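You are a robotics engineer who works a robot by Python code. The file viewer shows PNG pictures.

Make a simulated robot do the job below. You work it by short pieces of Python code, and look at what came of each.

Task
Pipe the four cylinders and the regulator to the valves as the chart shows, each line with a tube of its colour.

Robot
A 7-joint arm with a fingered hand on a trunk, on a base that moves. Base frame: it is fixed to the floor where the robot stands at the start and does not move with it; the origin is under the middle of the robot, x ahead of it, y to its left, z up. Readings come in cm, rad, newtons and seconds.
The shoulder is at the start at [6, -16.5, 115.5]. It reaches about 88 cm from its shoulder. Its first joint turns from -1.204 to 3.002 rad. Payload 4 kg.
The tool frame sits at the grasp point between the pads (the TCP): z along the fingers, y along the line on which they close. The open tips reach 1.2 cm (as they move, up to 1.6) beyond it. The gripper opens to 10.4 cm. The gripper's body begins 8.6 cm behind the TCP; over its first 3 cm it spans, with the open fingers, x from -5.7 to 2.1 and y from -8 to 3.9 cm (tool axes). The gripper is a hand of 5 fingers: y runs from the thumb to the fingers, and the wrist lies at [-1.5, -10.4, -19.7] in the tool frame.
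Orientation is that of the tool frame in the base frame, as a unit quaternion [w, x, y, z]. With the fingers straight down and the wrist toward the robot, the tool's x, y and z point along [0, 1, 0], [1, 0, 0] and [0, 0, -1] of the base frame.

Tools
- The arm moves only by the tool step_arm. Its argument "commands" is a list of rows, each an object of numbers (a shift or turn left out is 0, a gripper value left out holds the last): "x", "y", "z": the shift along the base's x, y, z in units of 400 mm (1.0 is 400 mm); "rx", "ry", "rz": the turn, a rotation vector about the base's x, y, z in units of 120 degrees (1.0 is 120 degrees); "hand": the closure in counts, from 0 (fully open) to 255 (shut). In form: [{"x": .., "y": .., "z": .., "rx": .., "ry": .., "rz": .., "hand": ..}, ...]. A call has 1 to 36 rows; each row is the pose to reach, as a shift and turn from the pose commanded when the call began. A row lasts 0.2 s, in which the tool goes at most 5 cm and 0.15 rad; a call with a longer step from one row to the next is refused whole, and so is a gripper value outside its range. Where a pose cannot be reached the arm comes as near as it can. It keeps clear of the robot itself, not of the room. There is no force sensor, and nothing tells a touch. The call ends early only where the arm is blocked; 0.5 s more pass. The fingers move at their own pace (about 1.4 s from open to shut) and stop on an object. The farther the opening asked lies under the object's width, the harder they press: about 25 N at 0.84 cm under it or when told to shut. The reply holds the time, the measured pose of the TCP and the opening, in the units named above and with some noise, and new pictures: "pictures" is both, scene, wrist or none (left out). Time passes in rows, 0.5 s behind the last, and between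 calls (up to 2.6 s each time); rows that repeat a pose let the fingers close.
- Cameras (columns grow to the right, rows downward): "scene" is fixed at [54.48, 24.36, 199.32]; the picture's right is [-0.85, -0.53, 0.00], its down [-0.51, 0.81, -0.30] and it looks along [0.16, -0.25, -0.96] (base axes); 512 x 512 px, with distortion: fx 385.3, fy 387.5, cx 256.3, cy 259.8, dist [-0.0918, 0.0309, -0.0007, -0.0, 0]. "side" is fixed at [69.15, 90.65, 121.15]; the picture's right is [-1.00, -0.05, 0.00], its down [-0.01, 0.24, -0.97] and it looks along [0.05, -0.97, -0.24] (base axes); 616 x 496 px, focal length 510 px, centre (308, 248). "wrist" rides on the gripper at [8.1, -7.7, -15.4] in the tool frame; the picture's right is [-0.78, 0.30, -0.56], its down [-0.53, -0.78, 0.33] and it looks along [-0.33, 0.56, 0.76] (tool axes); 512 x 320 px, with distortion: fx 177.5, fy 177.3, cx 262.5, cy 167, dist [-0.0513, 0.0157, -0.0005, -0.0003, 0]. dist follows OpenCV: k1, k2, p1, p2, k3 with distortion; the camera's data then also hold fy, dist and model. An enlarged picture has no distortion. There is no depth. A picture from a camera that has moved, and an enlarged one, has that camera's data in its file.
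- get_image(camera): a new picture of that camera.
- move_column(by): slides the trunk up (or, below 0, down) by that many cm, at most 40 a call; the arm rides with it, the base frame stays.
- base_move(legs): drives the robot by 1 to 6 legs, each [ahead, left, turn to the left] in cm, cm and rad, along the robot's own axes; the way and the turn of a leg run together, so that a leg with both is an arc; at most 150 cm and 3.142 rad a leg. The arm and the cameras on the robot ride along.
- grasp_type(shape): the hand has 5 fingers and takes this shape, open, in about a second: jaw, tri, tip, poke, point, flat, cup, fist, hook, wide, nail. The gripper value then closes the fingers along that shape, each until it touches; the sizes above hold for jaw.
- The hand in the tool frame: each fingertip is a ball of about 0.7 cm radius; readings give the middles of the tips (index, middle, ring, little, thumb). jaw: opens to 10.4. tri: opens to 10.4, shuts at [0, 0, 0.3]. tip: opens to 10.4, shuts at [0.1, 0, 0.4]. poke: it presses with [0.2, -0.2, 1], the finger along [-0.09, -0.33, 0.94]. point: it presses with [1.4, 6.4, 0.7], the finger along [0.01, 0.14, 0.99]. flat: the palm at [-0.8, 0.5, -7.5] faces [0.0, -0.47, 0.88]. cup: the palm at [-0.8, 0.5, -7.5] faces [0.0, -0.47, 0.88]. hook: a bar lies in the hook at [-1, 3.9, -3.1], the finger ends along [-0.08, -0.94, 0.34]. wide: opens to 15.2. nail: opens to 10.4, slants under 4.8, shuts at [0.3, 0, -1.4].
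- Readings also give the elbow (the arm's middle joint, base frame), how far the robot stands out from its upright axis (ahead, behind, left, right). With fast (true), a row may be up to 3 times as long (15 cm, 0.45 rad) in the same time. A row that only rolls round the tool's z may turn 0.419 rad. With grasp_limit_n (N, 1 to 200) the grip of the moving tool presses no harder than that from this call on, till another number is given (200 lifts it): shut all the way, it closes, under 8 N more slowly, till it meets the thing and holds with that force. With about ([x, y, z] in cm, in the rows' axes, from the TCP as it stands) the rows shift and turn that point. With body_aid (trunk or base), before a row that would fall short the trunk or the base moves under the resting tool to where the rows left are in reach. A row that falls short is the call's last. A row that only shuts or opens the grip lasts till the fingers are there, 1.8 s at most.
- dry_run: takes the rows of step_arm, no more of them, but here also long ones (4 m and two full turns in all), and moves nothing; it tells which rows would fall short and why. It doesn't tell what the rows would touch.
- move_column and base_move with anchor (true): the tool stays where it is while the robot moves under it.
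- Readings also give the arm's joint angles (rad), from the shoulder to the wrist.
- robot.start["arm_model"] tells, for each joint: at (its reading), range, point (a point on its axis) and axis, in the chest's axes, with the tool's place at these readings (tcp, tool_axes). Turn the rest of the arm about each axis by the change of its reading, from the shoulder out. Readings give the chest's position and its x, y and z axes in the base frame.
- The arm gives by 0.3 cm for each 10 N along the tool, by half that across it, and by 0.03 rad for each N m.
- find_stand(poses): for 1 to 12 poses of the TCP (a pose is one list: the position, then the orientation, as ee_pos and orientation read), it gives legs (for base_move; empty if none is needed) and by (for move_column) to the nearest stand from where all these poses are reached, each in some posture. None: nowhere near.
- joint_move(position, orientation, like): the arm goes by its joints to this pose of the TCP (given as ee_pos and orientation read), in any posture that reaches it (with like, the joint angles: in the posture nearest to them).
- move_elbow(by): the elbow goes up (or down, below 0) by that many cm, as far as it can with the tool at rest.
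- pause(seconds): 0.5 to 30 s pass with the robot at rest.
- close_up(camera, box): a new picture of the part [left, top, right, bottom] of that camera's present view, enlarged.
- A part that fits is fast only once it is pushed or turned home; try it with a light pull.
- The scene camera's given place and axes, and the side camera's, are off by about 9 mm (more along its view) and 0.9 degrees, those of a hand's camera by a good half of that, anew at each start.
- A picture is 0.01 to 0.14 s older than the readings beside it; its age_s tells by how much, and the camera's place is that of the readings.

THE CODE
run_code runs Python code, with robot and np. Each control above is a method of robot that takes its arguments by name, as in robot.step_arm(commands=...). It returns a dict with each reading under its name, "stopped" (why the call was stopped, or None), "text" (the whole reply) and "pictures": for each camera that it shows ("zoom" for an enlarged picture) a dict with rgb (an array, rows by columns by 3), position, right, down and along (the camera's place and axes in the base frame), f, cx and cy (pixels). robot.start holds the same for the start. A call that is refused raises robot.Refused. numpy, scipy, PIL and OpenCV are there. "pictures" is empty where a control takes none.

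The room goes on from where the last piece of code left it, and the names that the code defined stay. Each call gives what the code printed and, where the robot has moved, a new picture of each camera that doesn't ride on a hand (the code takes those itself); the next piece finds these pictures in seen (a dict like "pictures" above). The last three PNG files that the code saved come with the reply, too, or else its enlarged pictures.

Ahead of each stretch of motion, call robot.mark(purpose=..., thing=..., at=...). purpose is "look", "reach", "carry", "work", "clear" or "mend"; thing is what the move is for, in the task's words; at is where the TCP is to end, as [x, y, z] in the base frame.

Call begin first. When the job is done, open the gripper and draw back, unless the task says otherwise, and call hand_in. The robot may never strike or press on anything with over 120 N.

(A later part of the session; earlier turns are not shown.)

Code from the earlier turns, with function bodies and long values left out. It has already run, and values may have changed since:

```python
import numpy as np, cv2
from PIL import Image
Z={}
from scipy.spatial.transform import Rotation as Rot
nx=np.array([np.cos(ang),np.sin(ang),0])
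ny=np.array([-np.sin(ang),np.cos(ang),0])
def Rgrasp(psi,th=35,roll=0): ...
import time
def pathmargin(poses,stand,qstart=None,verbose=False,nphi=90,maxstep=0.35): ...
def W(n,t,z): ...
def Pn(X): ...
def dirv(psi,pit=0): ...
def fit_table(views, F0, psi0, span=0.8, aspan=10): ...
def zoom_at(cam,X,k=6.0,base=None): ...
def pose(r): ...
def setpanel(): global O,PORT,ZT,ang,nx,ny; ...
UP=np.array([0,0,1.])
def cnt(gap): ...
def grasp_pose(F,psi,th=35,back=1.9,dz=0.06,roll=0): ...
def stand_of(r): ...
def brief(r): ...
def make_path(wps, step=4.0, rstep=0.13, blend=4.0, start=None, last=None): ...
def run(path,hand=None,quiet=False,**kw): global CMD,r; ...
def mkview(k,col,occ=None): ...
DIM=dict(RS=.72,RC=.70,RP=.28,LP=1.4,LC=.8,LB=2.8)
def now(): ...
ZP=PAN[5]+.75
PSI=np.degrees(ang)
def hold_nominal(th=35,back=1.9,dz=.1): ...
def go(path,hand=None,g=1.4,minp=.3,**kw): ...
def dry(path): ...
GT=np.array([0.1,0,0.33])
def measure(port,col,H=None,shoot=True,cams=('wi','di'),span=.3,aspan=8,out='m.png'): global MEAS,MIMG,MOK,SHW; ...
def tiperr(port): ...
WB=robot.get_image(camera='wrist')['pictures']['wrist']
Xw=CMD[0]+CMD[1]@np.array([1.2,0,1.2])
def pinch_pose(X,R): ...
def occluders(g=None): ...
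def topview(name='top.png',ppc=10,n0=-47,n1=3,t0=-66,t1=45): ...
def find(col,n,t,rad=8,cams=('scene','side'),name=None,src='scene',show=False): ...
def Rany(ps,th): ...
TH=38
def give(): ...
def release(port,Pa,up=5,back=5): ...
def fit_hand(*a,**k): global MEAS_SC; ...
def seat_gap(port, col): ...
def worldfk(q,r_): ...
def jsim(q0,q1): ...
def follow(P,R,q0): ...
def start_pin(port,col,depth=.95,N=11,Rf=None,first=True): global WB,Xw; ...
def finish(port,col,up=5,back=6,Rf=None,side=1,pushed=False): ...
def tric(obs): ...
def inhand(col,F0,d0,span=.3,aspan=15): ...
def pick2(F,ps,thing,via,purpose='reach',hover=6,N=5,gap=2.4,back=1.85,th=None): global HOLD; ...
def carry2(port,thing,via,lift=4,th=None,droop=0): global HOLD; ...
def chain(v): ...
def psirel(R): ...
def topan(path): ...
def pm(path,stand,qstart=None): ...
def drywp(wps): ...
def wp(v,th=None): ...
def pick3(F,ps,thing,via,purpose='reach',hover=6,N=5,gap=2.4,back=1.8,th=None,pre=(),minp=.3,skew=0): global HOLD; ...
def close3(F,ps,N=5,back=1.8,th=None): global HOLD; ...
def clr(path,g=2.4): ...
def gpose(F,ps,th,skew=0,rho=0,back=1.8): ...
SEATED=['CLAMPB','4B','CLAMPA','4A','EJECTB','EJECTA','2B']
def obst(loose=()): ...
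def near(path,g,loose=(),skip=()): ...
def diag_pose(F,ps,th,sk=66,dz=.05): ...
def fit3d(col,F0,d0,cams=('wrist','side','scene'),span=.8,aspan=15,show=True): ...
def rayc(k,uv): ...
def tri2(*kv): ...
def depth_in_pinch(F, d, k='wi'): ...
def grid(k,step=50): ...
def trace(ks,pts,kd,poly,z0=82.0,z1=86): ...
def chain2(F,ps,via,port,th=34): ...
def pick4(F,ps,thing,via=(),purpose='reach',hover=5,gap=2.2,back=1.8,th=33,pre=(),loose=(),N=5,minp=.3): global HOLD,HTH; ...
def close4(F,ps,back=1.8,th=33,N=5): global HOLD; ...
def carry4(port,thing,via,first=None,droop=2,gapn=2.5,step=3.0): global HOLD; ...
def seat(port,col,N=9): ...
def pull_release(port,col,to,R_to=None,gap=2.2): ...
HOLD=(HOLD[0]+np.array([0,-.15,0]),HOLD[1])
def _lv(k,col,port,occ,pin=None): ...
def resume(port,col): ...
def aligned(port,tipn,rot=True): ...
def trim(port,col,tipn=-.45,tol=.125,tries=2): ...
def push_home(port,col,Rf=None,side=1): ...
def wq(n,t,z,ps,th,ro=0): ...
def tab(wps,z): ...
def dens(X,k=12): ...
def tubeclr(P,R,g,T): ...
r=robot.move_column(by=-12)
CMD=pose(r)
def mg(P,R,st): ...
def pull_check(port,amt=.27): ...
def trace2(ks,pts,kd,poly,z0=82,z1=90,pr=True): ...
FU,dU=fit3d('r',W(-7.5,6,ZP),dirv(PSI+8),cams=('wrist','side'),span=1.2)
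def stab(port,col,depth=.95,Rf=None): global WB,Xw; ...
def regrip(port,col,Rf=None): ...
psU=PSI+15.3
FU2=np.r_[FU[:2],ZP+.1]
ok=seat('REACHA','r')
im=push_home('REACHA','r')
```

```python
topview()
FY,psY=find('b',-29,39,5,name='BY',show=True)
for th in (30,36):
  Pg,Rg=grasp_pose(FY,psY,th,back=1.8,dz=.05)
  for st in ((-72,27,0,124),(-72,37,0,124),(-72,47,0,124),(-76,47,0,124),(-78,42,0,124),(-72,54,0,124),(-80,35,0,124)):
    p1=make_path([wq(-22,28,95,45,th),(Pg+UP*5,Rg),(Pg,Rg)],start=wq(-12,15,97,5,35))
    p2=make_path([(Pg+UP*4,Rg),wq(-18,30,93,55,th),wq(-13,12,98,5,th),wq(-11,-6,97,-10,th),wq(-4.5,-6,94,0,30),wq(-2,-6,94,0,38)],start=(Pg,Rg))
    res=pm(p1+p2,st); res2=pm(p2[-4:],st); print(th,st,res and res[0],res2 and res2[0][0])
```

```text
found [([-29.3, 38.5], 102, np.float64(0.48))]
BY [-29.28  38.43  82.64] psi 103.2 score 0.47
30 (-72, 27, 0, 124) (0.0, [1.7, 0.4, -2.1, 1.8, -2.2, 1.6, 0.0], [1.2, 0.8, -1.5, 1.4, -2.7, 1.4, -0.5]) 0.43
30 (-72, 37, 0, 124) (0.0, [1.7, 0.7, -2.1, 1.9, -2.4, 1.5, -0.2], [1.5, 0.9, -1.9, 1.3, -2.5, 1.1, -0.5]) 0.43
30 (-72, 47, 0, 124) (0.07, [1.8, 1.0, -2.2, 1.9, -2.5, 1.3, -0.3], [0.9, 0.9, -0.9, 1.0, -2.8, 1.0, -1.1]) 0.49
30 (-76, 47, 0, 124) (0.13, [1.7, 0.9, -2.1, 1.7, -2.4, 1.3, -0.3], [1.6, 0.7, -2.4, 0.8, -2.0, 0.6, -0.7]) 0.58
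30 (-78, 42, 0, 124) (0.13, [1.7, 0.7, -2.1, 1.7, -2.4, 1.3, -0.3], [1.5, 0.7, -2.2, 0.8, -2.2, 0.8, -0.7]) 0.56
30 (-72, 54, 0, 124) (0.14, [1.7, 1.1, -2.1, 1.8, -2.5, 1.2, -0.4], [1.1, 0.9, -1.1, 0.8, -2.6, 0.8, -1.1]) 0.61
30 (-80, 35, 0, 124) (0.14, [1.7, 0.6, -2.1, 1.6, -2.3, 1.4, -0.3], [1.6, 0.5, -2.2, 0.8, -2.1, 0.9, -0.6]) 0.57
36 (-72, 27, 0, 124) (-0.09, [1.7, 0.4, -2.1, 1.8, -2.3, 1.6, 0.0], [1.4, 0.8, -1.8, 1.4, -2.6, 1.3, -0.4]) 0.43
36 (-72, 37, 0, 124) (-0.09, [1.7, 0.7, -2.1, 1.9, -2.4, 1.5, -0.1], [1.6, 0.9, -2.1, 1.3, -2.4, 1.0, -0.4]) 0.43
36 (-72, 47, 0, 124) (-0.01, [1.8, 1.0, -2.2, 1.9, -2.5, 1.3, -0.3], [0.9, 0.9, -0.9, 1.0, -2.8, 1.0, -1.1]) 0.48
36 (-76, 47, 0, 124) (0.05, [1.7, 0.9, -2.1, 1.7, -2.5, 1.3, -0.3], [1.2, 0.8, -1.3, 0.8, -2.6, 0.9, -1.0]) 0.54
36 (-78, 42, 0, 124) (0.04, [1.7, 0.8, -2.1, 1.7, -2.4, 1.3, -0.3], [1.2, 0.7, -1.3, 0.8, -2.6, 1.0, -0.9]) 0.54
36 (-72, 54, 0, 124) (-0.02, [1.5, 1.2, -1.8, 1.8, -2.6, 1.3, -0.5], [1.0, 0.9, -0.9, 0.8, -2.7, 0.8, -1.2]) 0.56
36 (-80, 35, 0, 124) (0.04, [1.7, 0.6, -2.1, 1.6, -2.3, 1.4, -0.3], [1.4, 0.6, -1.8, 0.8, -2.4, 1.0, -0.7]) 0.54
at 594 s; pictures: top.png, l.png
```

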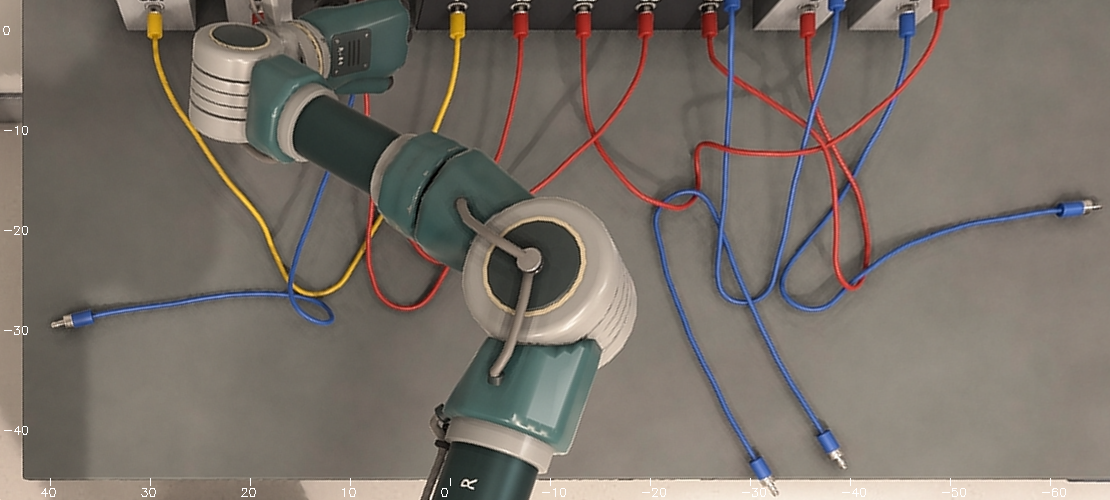

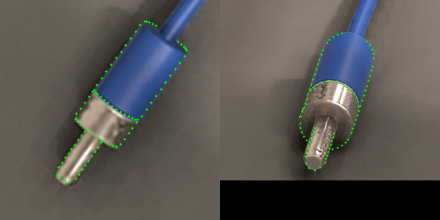

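```python
print([ (np.round(j['range'],2).tolist()) for j in robot.start['arm_model']['joints']] if 'joints' in robot.start['arm_model'] else robot.start['arm_model'])
th=34; Pg,Rg=grasp_pose(FY,psY,th,back=1.8,dz=.05)
p1=make_path([wq(-22,28,95,50,th),(Pg+UP*5,Rg),(Pg,Rg)],start=wq(-12,15,97,5,35),step=6,rstep=.2)
p2=make_path([(Pg+UP*4,Rg),wq(-18,30,93,55,th),wq(-13,12,98,5,th),wq(-11,-6,97,-10,th),wq(-4.5,-6,94,0,30),wq(-2,-6,94,0,38)],start=(Pg,Rg),step=6,rstep=.2)
out=[]
for bn in (-74,-80,-86):
  for bt in (27,37,47):
    for h in (0,20):
      for H in (112,124):
        res=pathmargin(topan(p1+p2),(bn,bt,h,H),None,nphi=60,maxstep=.45)
        if res: out.append((float(res[0][0]),bn,bt,h,H,res[0][1][len(p1)-1].round(2).tolist()))
for o in sorted(out,reverse=True)[:14]: print(o)
print([o for o in out if o[1:5]==(-74,27,0,124)])
```

```text
{'at': [2.59496, 0.21747, -1.605, 1.76662, -1.19887, 1.54758, -1.60221], 'range': [[-1.15192, 2.96706], [-0.40143, 2.56563], [-2.56563, 2.56563], [0.03491, 2.51327], [-2.86234, 2.86234], [-2.00713, 2.00713], [-3.00197, 3.00197]], 'point': [[5.8, -9.38, 0.01], [5.8, -16.38, 0.02], [10.97, -18.58, 8.54], [23.3, -21.74, 28.75], [24.75, -11.55, 30.45], [25.62, 10.19, 30.45], [28.94, 10.19, 26.06]], 'axis': [[0.0, -1.0, 0.001], [0.8551, -0.0005, -0.5184], [0.5062, -0.2149, 0.8352], [-0.8508, 0.034, 0.5244], [0.0399, 0.9992, 0.0], [-0.7973, 0.0319, -0.6027], [0.603, -0.0008, -0.7977]], 'slides': [False, False, False, False, False, False, False], 'tcp': [36.1, 11.68, 10.74], 'tool_axes': [[0.0009, 1.0, -0.0004], [1.0, -0.0009, 0.0015], [0.0015, -0.0004, -1.0]]}
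(0.42, -80, 27, 0, 112, [1.48, 0.6, -1.88, 1.89, -2.44, 0.57, -1.38])
(0.42, -86, 37, 20, 112, [1.06, 1.28, -1.4, 1.92, -2.03, 0.49, -2.02])
(0.41, -80, 47, 0, 112, [0.91, 1.1, -1.18, 1.92, -1.79, 0.63, -2.46])
(0.41, -86, 27, 0, 112, [1.56, 0.5, -1.97, 1.66, -2.2, 0.41, -1.55])
(0.4, -80, 37, 0, 112, [1.6, 0.84, -2.04, 1.95, -2.3, 0.37, -1.58])
(0.4, -86, 27, 20, 112, [1.57, 0.99, -2.0, 1.89, -2.42, 0.46, -1.37])
(0.27, -74, 27, 0, 112, [1.36, 0.66, -1.79, 2.09, -2.58, 0.74, -1.31])
(0.26, -80, 47, 20, 112, [-0.45, 1.17, 0.26, 2.07, -1.8, 0.73, -2.55])
(0.26, -80, 27, 20, 112, [1.39, 1.08, -1.81, 2.1, -2.57, 0.63, -1.3])
(0.21, -74, 47, 0, 112, [0.51, 1.15, -0.8, 2.12, -1.93, 0.72, -2.39])
(0.21, -80, 37, 20, 112, [0.27, 1.25, -0.56, 2.13, -2.2, 0.68, -2.01])
(0.19, -74, 37, 0, 112, [1.61, 0.91, -2.1, 2.16, -2.59, 0.46, -1.31])
(0.12, -80, 47, 20, 124, [-0.17, 1.26, -0.4, 1.84, -1.81, 0.3, -2.61])
(0.12, -86, 37, 20, 124, [0.99, 1.14, -1.62, 1.71, -2.42, 0.23, -1.72])
[(-0.01, -74, 27, 0, 124, [1.0, 0.62, -1.69, 1.87, -2.83, 0.62, -1.4])]
at 594 s; pictures: none, as the robot has not moved
```

```python
pull_release('REACHA','r',to=W(-13,16,100),R_to=Rgrasp(PSI+10,35)); print(SEATED)
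p1=make_path([wq(-22,28,95,50,th),(Pg+UP*5,Rg),(Pg,Rg)],start=wq(-13,16,100,10,35),step=5,rstep=.16)
for H in (106,109,112,115):
    res=pathmargin(topan(p1+p2),(-72,27,0,H),None,nphi=90,maxstep=.45); print(H,res and (res[0][0],res[0][1][len(p1)-1].round(2).tolist(),res[0][1][-1].round(2).tolist()))
```

```text
pull lag [ 0.22  0.15 -0.11]
clear: panel [1.1, 0.0, 0.0] bench [9.0, 0.0, 0.0]
REACHA stand-off 0.03 (edge 0.57)
['CLAMPB', '4B', 'CLAMPA', '4A', 'EJECTB', 'EJECTA', '2B', '3B', 'OUT', 'LIFTB', 'P', 'REACHB', '1B', 'REACHA']
106 (np.float64(0.2), [1.88, 0.55, -2.18, 2.22, -2.63, 0.62, -0.85], [2.07, 0.72, -2.27, 1.49, -2.09, 1.29, -0.48])
109 (np.float64(0.2), [1.68, 0.61, -2.06, 2.19, -2.65, 0.69, -0.99], [2.0, 0.72, -2.27, 1.49, -2.14, 1.27, -0.44])
112 (np.float64(0.21), [1.32, 0.68, -1.76, 2.15, -2.62, 0.79, -1.3], [1.78, 0.8, -2.0, 1.48, -2.31, 1.37, -0.49])
115 (np.float64(0.21), [1.02, 0.68, -1.52, 2.11, -2.64, 0.85, -1.52], [1.77, 0.77, -2.08, 1.47, -2.31, 1.31, -0.41])
at 597 s; pictures: scene, side, a.png
```

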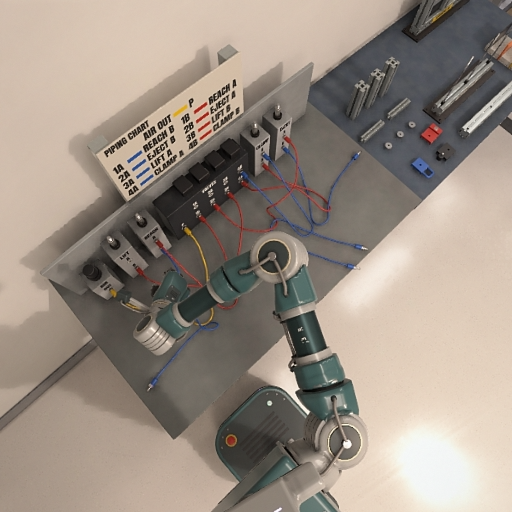

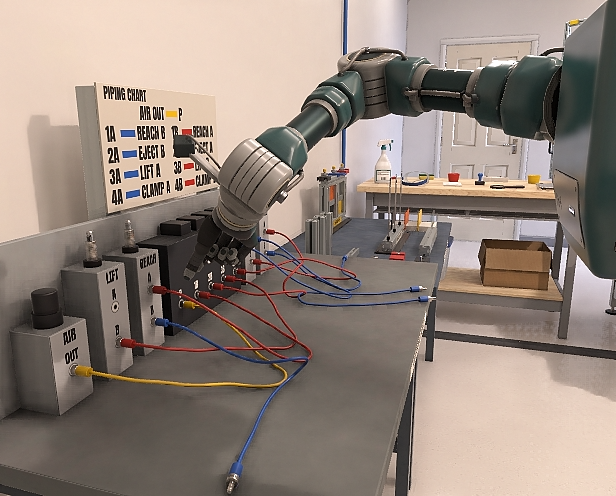

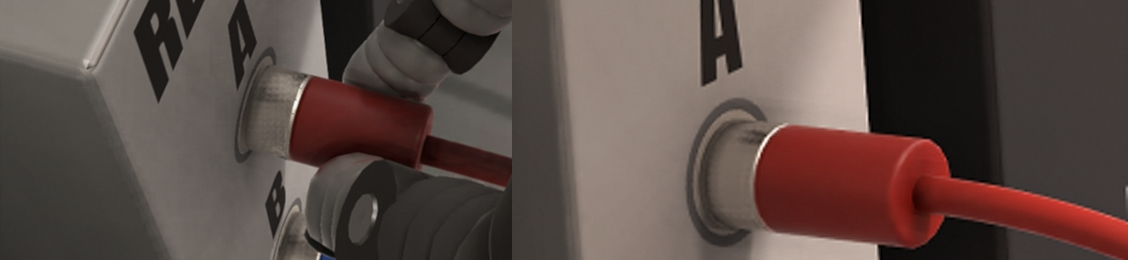

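```python
COLOR='b'
robot.mark(purpose='reach',thing='blue plug for 1A',at=Pg.round(1).tolist())
p=make_path([wq(-21,28,101,35,34)],step=3.8,rstep=.135); go(p,cnt(2.2),2.2)
r=robot.move_column(by=-10); CMD=pose(r); brief(r)
pth=make_path([(Pg+UP*5,Rg),(Pg,Rg)],step=3.6,rstep=.135); print(dry(pth)); print(pm(pth,stand_of(r),np.array(r['joint angles']))[0])
p2=make_path([(Pg+UP*4,Rg),wq(-18,30,93,55,th),wq(-13,12,98,5,th),wq(-11,-6,97,-10,th),wq(-4.5,-6,94,0,30),wq(-2,-6,94,0,38)],start=(Pg,Rg),step=8,rstep=.25)
print(drywp(pth+p2))
```

```text
clear: panel [12.4, 0.0, 0.0] bench [9.0, 0.0, 0.0]
t 598.1 TCP(n,t,z) [-21.05  28.1  100.81] gap 2.13 q [1.768, 0.365, -2.009, 2.143, -2.337, 1.642, -0.103] elb [-34.   1. 129.] H 123.68 stopped None | err [-0.02  0.11 -0.19] [-0.22 -0.07  0.12]
t 599.9 TCP(n,t,z) [-21.09  28.2   90.82] gap 2.13 q [1.768, 0.358, -2.021, 2.138, -2.339, 1.634, -0.091] elb [-35.   1. 120.] H 114.05 stopped None | err [0. 0. 0.] [0. 0. 0.]
every row is in reach
fingertips at the last pose, as now bent (base frame): [[81.7, 40.5, 82.5], [79.4, 37.0, 86.4], [79.1, 35.1, 86.1], [78.8, 33.8, 86.1], [78.0, 40.5, 82.7]]
(0.17, [1.9, 0.3, -2.2, 2.1, -2.3, 1.5, 0.0], [1.3, 0.7, -1.8, 2.1, -2.7, 0.8, -1.3])
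every row is in reach
fingertips at the last pose, as now bent (base frame): [[94.6, -9.5, 93.6], [91.5, -6.4, 97.3], [89.8, -5.6, 96.8], [88.6, -5.1, 96.7], [95.4, -5.9, 93.8]]
at 600 s; pictures: scene, side
```

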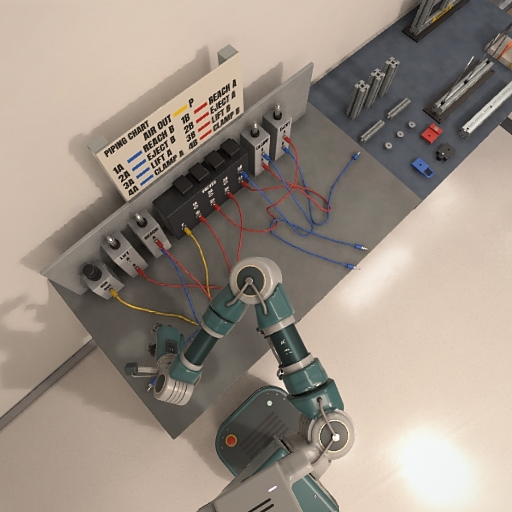

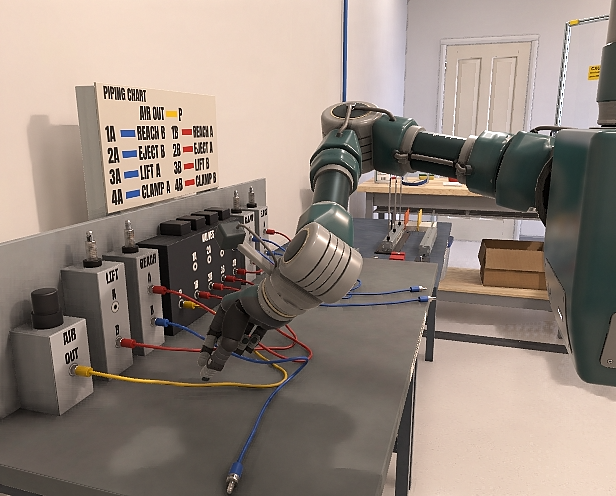

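```python
pick4(FY,psY,'blue plug for 1A',th=34,back=1.75)
```

```text
near: {}
clear: panel [18.9, 1.0, 0.0] bench [1.0, 1.0, 13.0]
t 603.1 TCP(n,t,z) [-28.79  36.29  83.12] gap 2.35 q [1.459, 0.635, -1.974, 2.131, -2.756, 0.709, -1.08] elb [-38.  -8. 110.] H 113.87 stopped None | err [-0.02 -0.18  0.21] [0.05 0.01 0.17]
at grip: along 0.22 left 0.28 yaw -0.8 score 0.43
closed [0.05, 1.51, 0.39] [0.22, -1.59, 0.34]
at 604 s; pictures: scene, side, l.png
```

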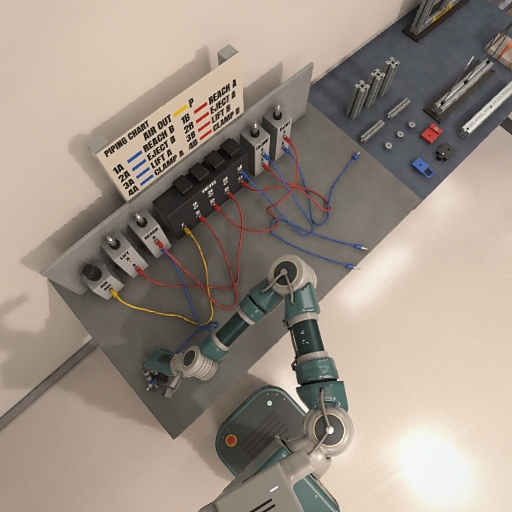

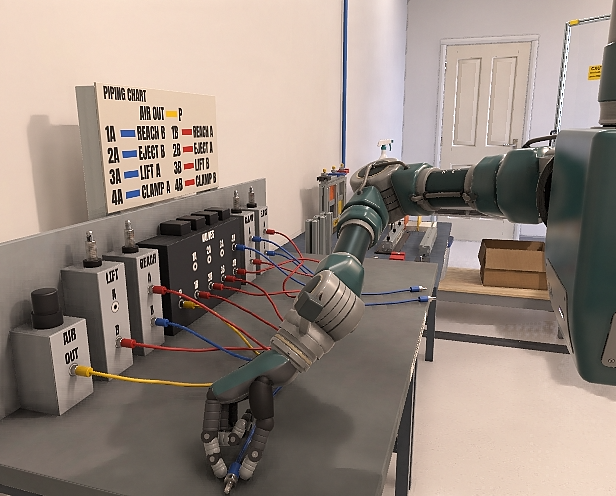

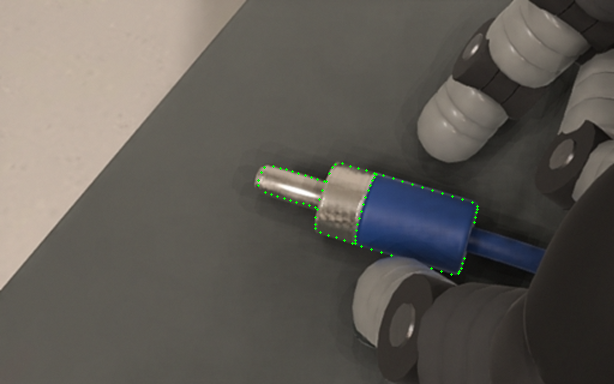

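```python
rr=robot.get_image(camera='wrist'); print(rr.get('fingertips'),rr.get('finger_gap'))
Image.fromarray(np.vstack([np.array(Image.fromarray(zoom_at('wrist',CMD[0],5)['rgb']).resize((616,385))),zoom_at('side',CMD[0]+UP*1,7)['rgb']])).save('a.png')
```

```text
None None
at 604 s; pictures: a.png
```

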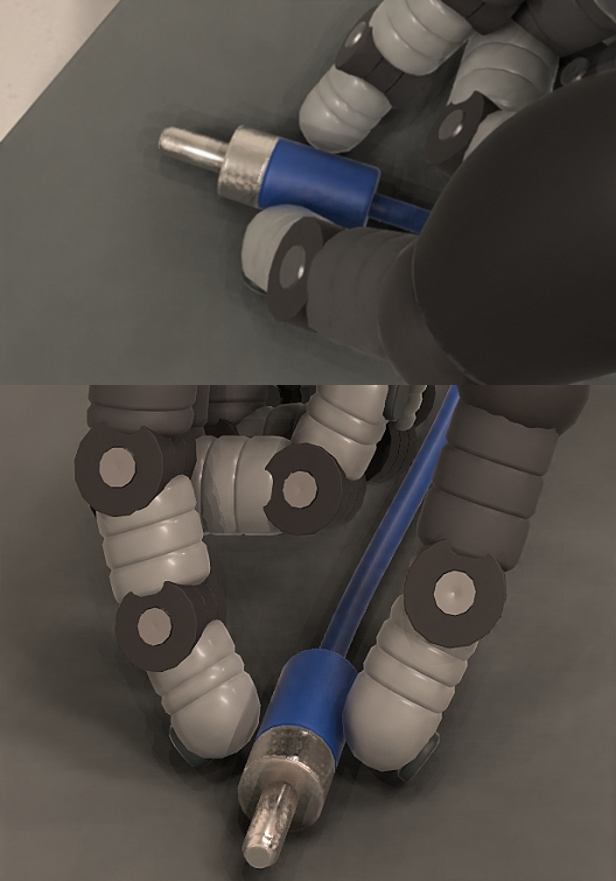

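```python
P0,R=CMD; P1=P0-R[:,1]*.15+UP*.1
run([(P1,R),(P1,R)],255,grasp_limit_n=6,quiet=True); print(r['fingertips'][0],r['fingertips'][4],r['finger_gap'])
Image.fromarray(np.vstack([np.array(Image.fromarray(zoom_at('wrist',CMD[0],5)['rgb']).resize((616,385))),zoom_at('side',CMD[0]+UP*1,7)['rgb']])).save('a.png')
```

```text
[0.08, 1.22, 0.51] [0.22, -1.14, 0.33] 0.56
at 605 s; pictures: scene, side, a.png
```

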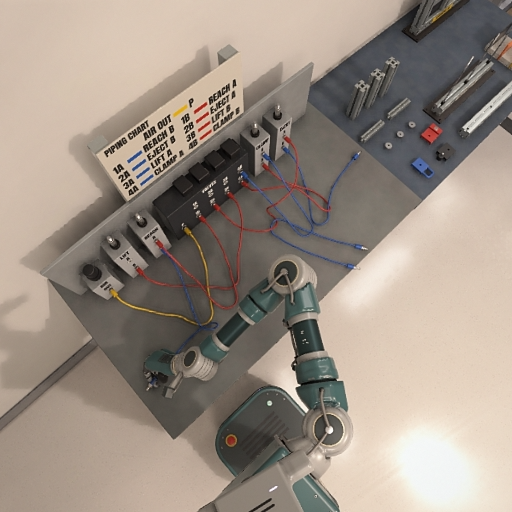

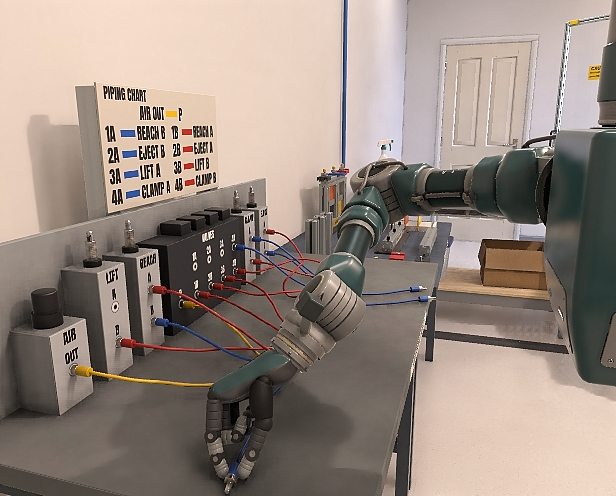

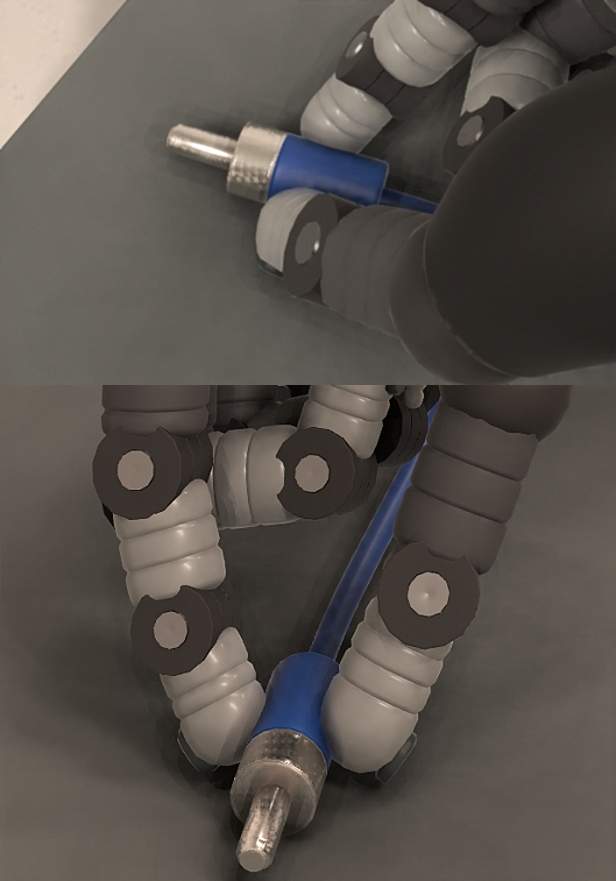

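```python
carry4('1A','blue plug to 1A',via=[(-19,32,90,64),(-12.5,20,95.5,18),(-12,4,97.5,-18),(-13.5,-12,97.5,-36),(-10,-8,95.3,-10)],droop=4,step=3.0)
ok=seat('1A','b'); print(ok)
```

```text
near: {}
clear: panel [3.0, 18.0, 31.0] bench [2.3, 1.0, 0.0]
t 611.5 TCP(n,t,z) [-4.4  -6.24 94.03] gap 0.0 q [1.812, 0.806, -2.042, 1.506, -2.197, 1.412, -0.572] elb [-42. -12. 119.] H 114.16 stopped None | err [ 0.06 -0.1   0.09] [0.19 0.42 0.35]
tips [0.23, 0.48, 0.4] [0.03, -0.48, 0.32]
Traceback (most recent call last):
  File "code256", line 1, in <module>
    carry4('1A','blue plug to 1A',via=[(-19,32,90,64),(-12.5,20,95.5,18),(-12,4,97.5,-18),(-13.5,-12,97.5,-36),(-10,-8,95.3,-10)],droop=4,step=3.0)
    ~~~~~~^^^^^^^^^^^^^^^^^^^^^^^^^^^^^^^^^^^^^^^^^^^^^^^^^^^^^^^^^^^^^^^^^^^^^^^^^^^^^^^^^^^^^^^^^^^^^^^^^^^^^^^^^^^^^^^^^^^^^^^^^^^^^^^^^^^^^^^^^
  File "code166", line 26, in carry4
    if t[0][1]-t[4][1]<1.9: raise RuntimeError('lost')
                            ^^^^^^^^^^^^^^^^^^^^^^^^^^
RuntimeError: lost
at 612 s; pictures: scene, side
```

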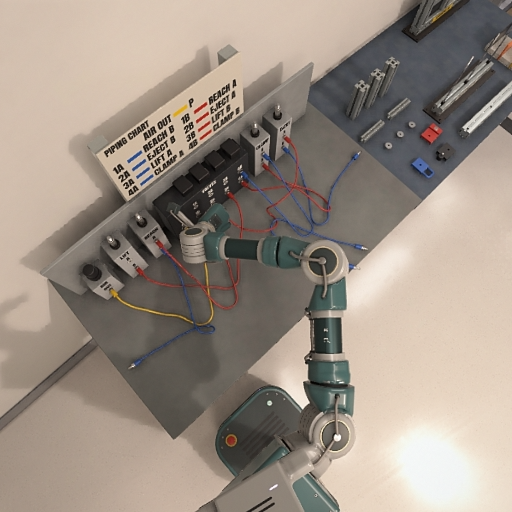

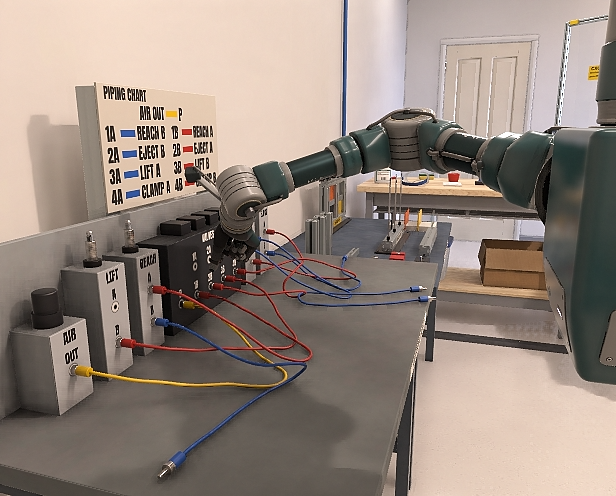

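```python
topview()
FY,psY=find('b',-21,38,8,name='BY',show=True)
Image.fromarray(zoom_at('side',W(-22,20,85),2.4)['rgb']).resize((1232,992),Image.LANCZOS).save('a.png')
```

```text
found [([-21.1, 38.7], 84, np.float64(0.46))]
BY [-21.07  38.64  82.64] psi 84.9 score 0.42
at 612 s; pictures: top.png, l.png, a.png
```

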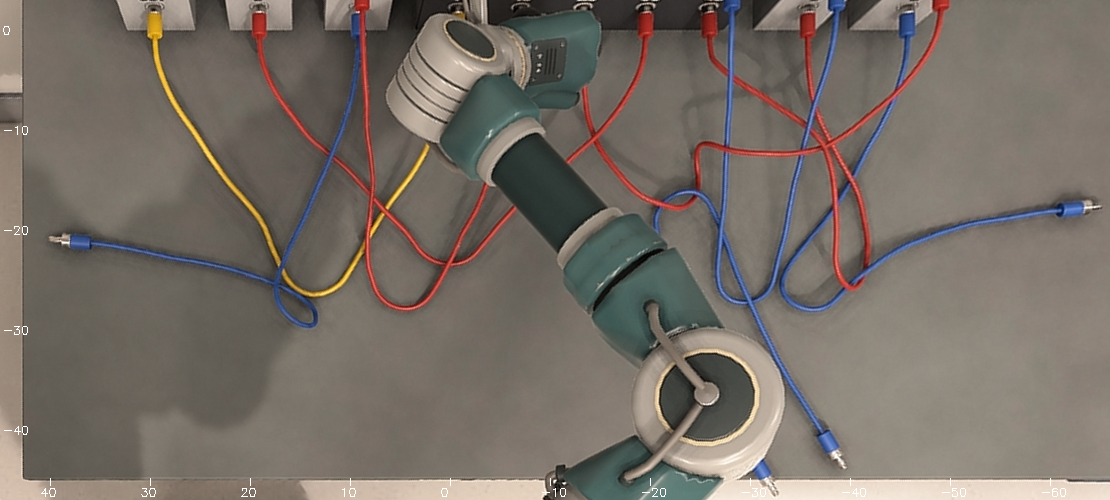

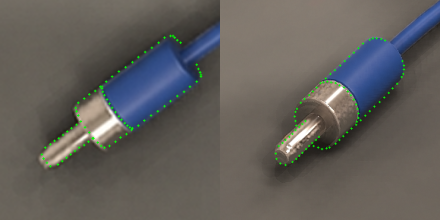

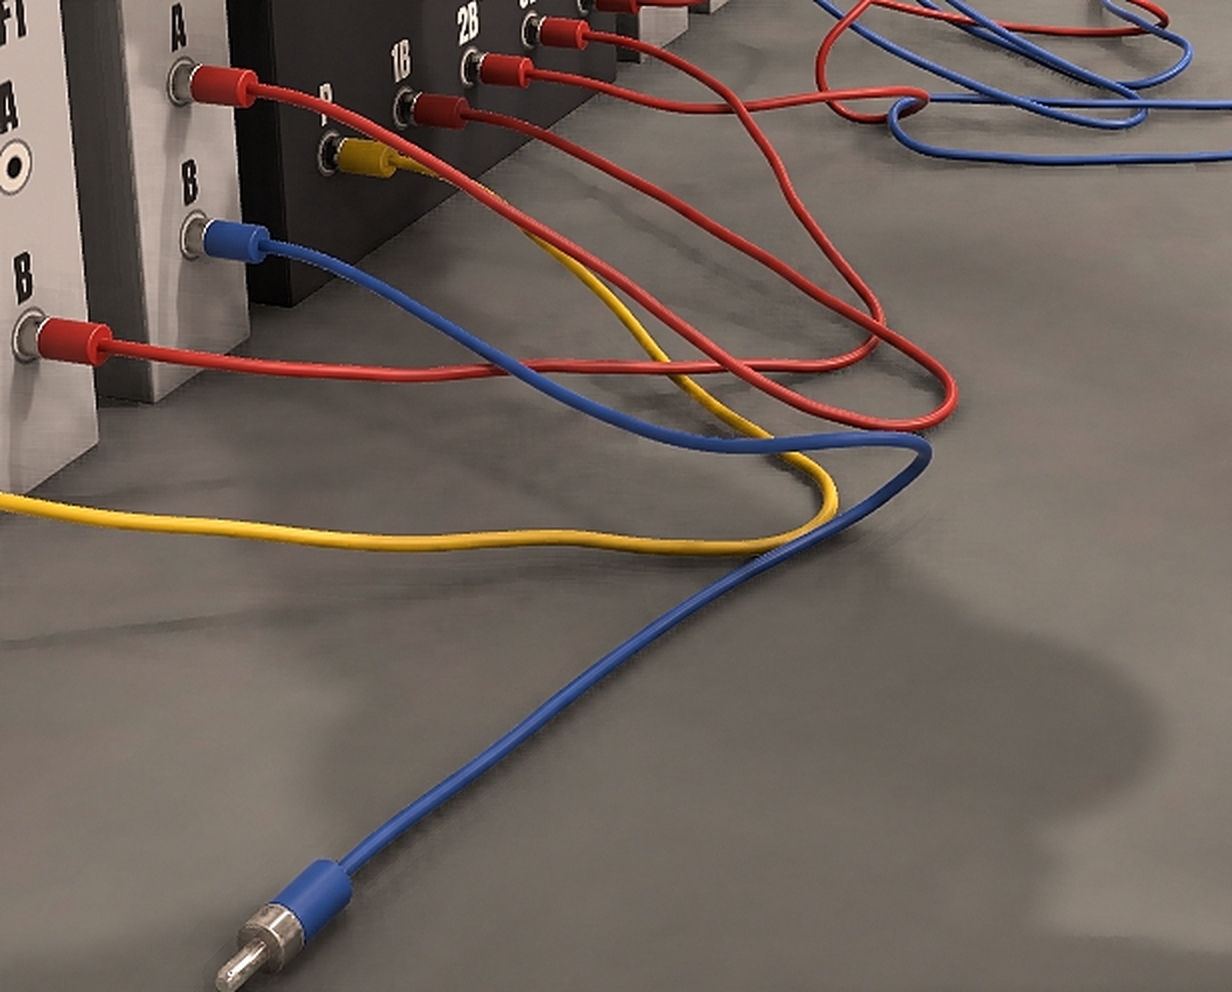

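```python
def close4(F,ps,back=1.8,th=33,N=5):
    global HOLD
    Z['wl']=zoom_at('wrist',F,5); v=mkview('wl',COLOR,occluders()); F3,ps3,s_=fit_table([v],F,ps,.5,8); d=dirv(ps); l=np.cross(UP,d)
    C=CMD[0]+CMD[1]@GT; al,la=(F3-C)@d-back,(F3-back*dirv(ps3)-C)@l
    print('at grip: along %.2f left %.2f yaw %.1f score %.2f'%(al,la,ps3-ps,s_))
    Image.fromarray(v.draw(F3,dirv(ps3),1.2)).save('l.png')
    if s_<.22 or np.hypot(al,la)>.6 or abs(ps3-ps)>12: raise RuntimeError('plug moved')
    sh=al*.7 if abs(al)>.15 else 0; sl=la*.8 if abs(la)>.14 else 0
    T=(CMD[0]+d*sh+l*sl,CMD[1])
    run([T,T] if sl else [T],[None,255] if sl else 255,grasp_limit_n=N,quiet=True); t=r['fingertips']; print('closed',t[0],t[4],'z err %.2f'%(pose(r)[0][2]-CMD[0][2]))
    HOLD=hold_nominal(th,back+(al-sh)*.6-.05,.17); HOLD=(HOLD[0]+np.array([0,-.15,0]),HOLD[1])
    return t[0][1]-t[4][1]<2.85
th=34; Pg,Rg=grasp_pose(FY,psY,th,back=1.75,dz=.05)
pre=[wq(-11,-3,98,0,33),wq(-15,20,97,35,th)]
pth=make_path(pre+[(Pg+UP*5,Rg),(Pg,Rg)],step=3.6,rstep=.135); print(dry(pth)); print(pm(pth,stand_of(r),np.array(r['joint angles']))[0],len(pth))
```

```text
every row is in reach
fingertips at the last pose, as now bent (base frame): [[87.9, 38.7, 82.7], [85.7, 34.8, 87.4], [84.8, 33.3, 86.9], [84.3, 32.1, 86.7], [86.8, 38.8, 82.7]]
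(0.12, [1.8, 0.8, -2.0, 1.6, -2.2, 1.5, -0.5], [1.2, 0.6, -1.6, 2.0, -2.7, 1.0, -1.1]) 19
at 612 s; pictures: scene, side
```

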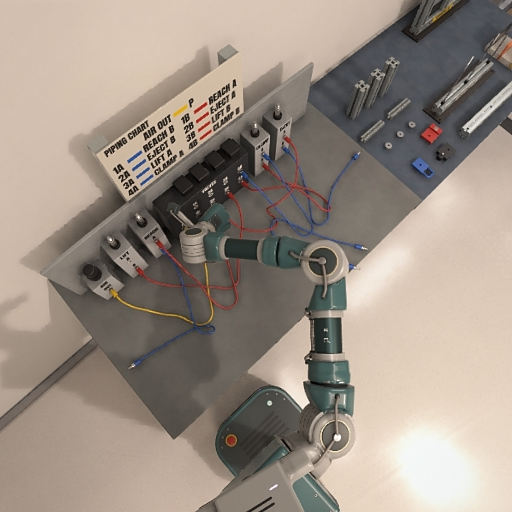

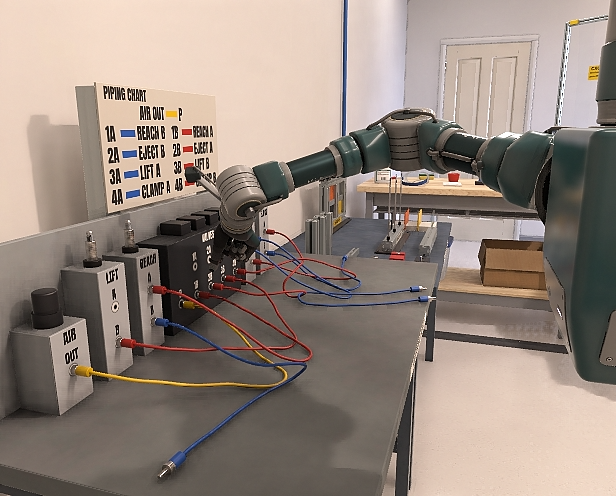

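```python
good=pick4(FY,psY,'blue plug for 1A',pre=pre,th=34,back=1.75,purpose='mend',gap=2.3)
if good:
    carry4('1A','blue plug to 1A',via=[(-14,29,91,42),(-11.5,17,96,4),(-12,2,97.5,-24),(-13,-11.5,97,-36),(-10,-8,95.3,-10)],droop=4,step=3.2)
    ok=seat('1A','b'); print(ok)
```

```text
near: {}
clear: panel [4.2, 18.0, 0.0] bench [1.0, 1.0, 19.0]
t 616.0 TCP(n,t,z) [-21.21  36.54  83.18] gap 2.52 q [1.583, 0.475, -2.079, 1.986, -2.772, 0.866, -0.709] elb [-35.  -3. 114.] H 114.03 stopped None | err [ 0.02 -0.1   0.27] [-0.3  -0.12  0.12]
at grip: along 0.23 left 0.15 yaw -1.4 score 0.43
closed [0.08, 1.18, 0.51] [0.07, -1.45, 0.48] z err 0.39
near: {}
clear: panel [3.0, 18.0, 28.0] bench [2.3, 1.0, 0.0]
t 623.4 TCP(n,t,z) [-4.47 -6.28 94.06] gap 0.0 q [1.833, 0.799, -2.073, 1.511, -2.182, 1.405, -0.559] elb [-42. -12. 120.] H 114.01 stopped None | err [-0.   -0.12  0.12] [ 0.15  0.28 -0.02]
tips [0.13, 0.47, 0.44] [-0.01, -0.6, 0.3]
Traceback (most recent call last):
  File "code259", line 3, in <module>
    carry4('1A','blue plug to 1A',via=[(-14,29,91,42),(-11.5,17,96,4),(-12,2,97.5,-24),(-13,-11.5,97,-36),(-10,-8,95.3,-10)],droop=4,step=3.2)
    ~~~~~~^^^^^^^^^^^^^^^^^^^^^^^^^^^^^^^^^^^^^^^^^^^^^^^^^^^^^^^^^^^^^^^^^^^^^^^^^^^^^^^^^^^^^^^^^^^^^^^^^^^^^^^^^^^^^^^^^^^^^^^^^^^^^^^^^^^^
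  File "code166", line 26, in carry4
    if t[0][1]-t[4][1]<1.9: raise RuntimeError('lost')
                            ^^^^^^^^^^^^^^^^^^^^^^^^^^
RuntimeError: lost
at 624 s; pictures: scene, side, l.png
```

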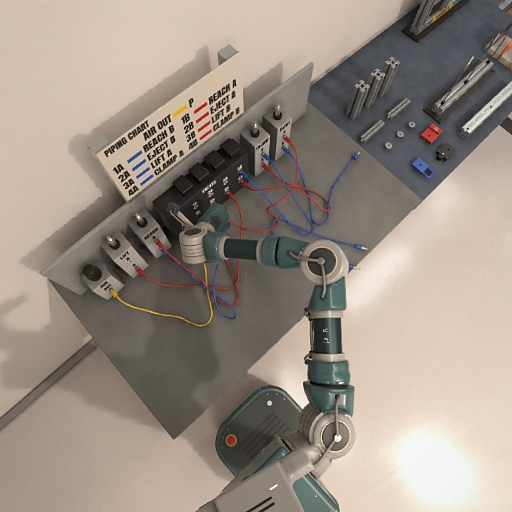

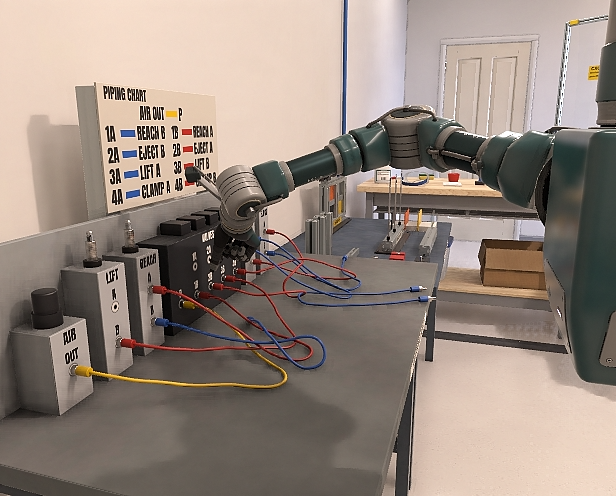

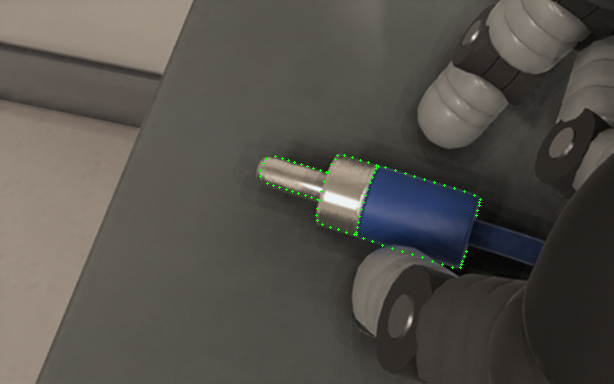

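```python
topview()
Z['d1']=zoom_at('side',W(-15,0,86),3.5); grid('d1').save('a.png')
Z['w1']=zoom_at('wrist',W(-10,-3,85),1.3); grid('w1').save('b.png')
```

```text
at 624 s; pictures: top.png, a.png, b.png
```

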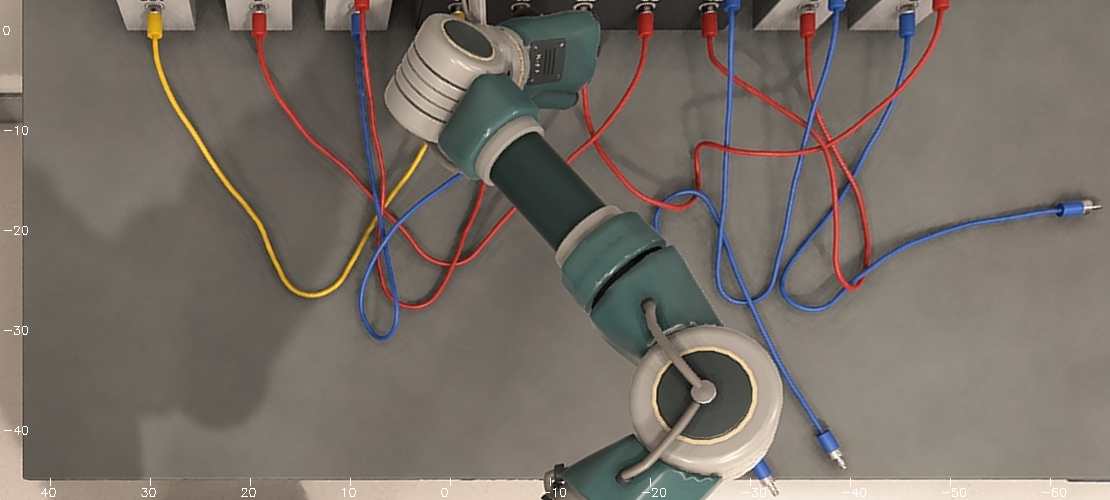

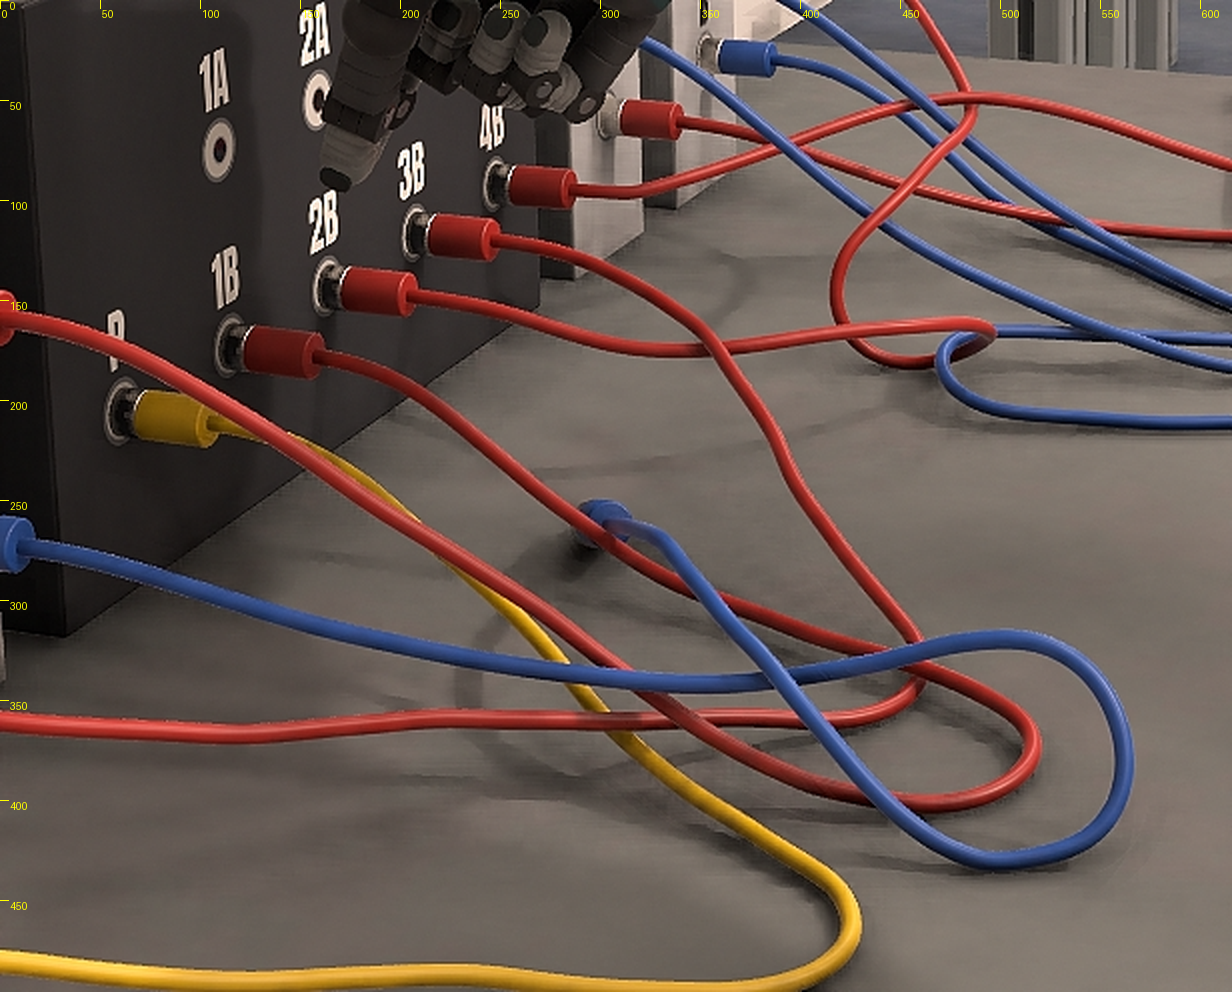

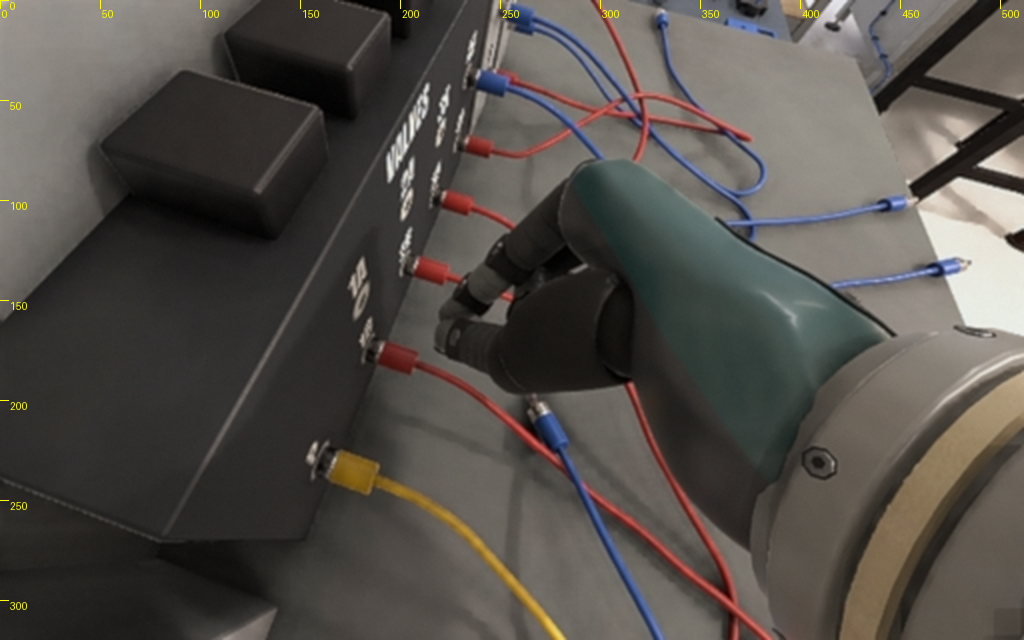

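```python
Z['w1']=zoom_at('wrist',W(-12,-5,84),3.2); Z['d1']=zoom_at('side',W(-12,-5,84.5),6)
grid('w1').save('a.png'); grid('d1').save('b.png')
FY,dY=fit3d('b',W(-11,-8,83),dirv(PSI-60,-20),cams=('wrist','side'),span=1.5,aspan=20)
```

```text
[-10.86  -7.52  82.56] psi -55.3 pitch -21.0 [np.float64(0.67), np.float64(0.67)]
at 624 s; pictures: a.png, b.png, l.png
```

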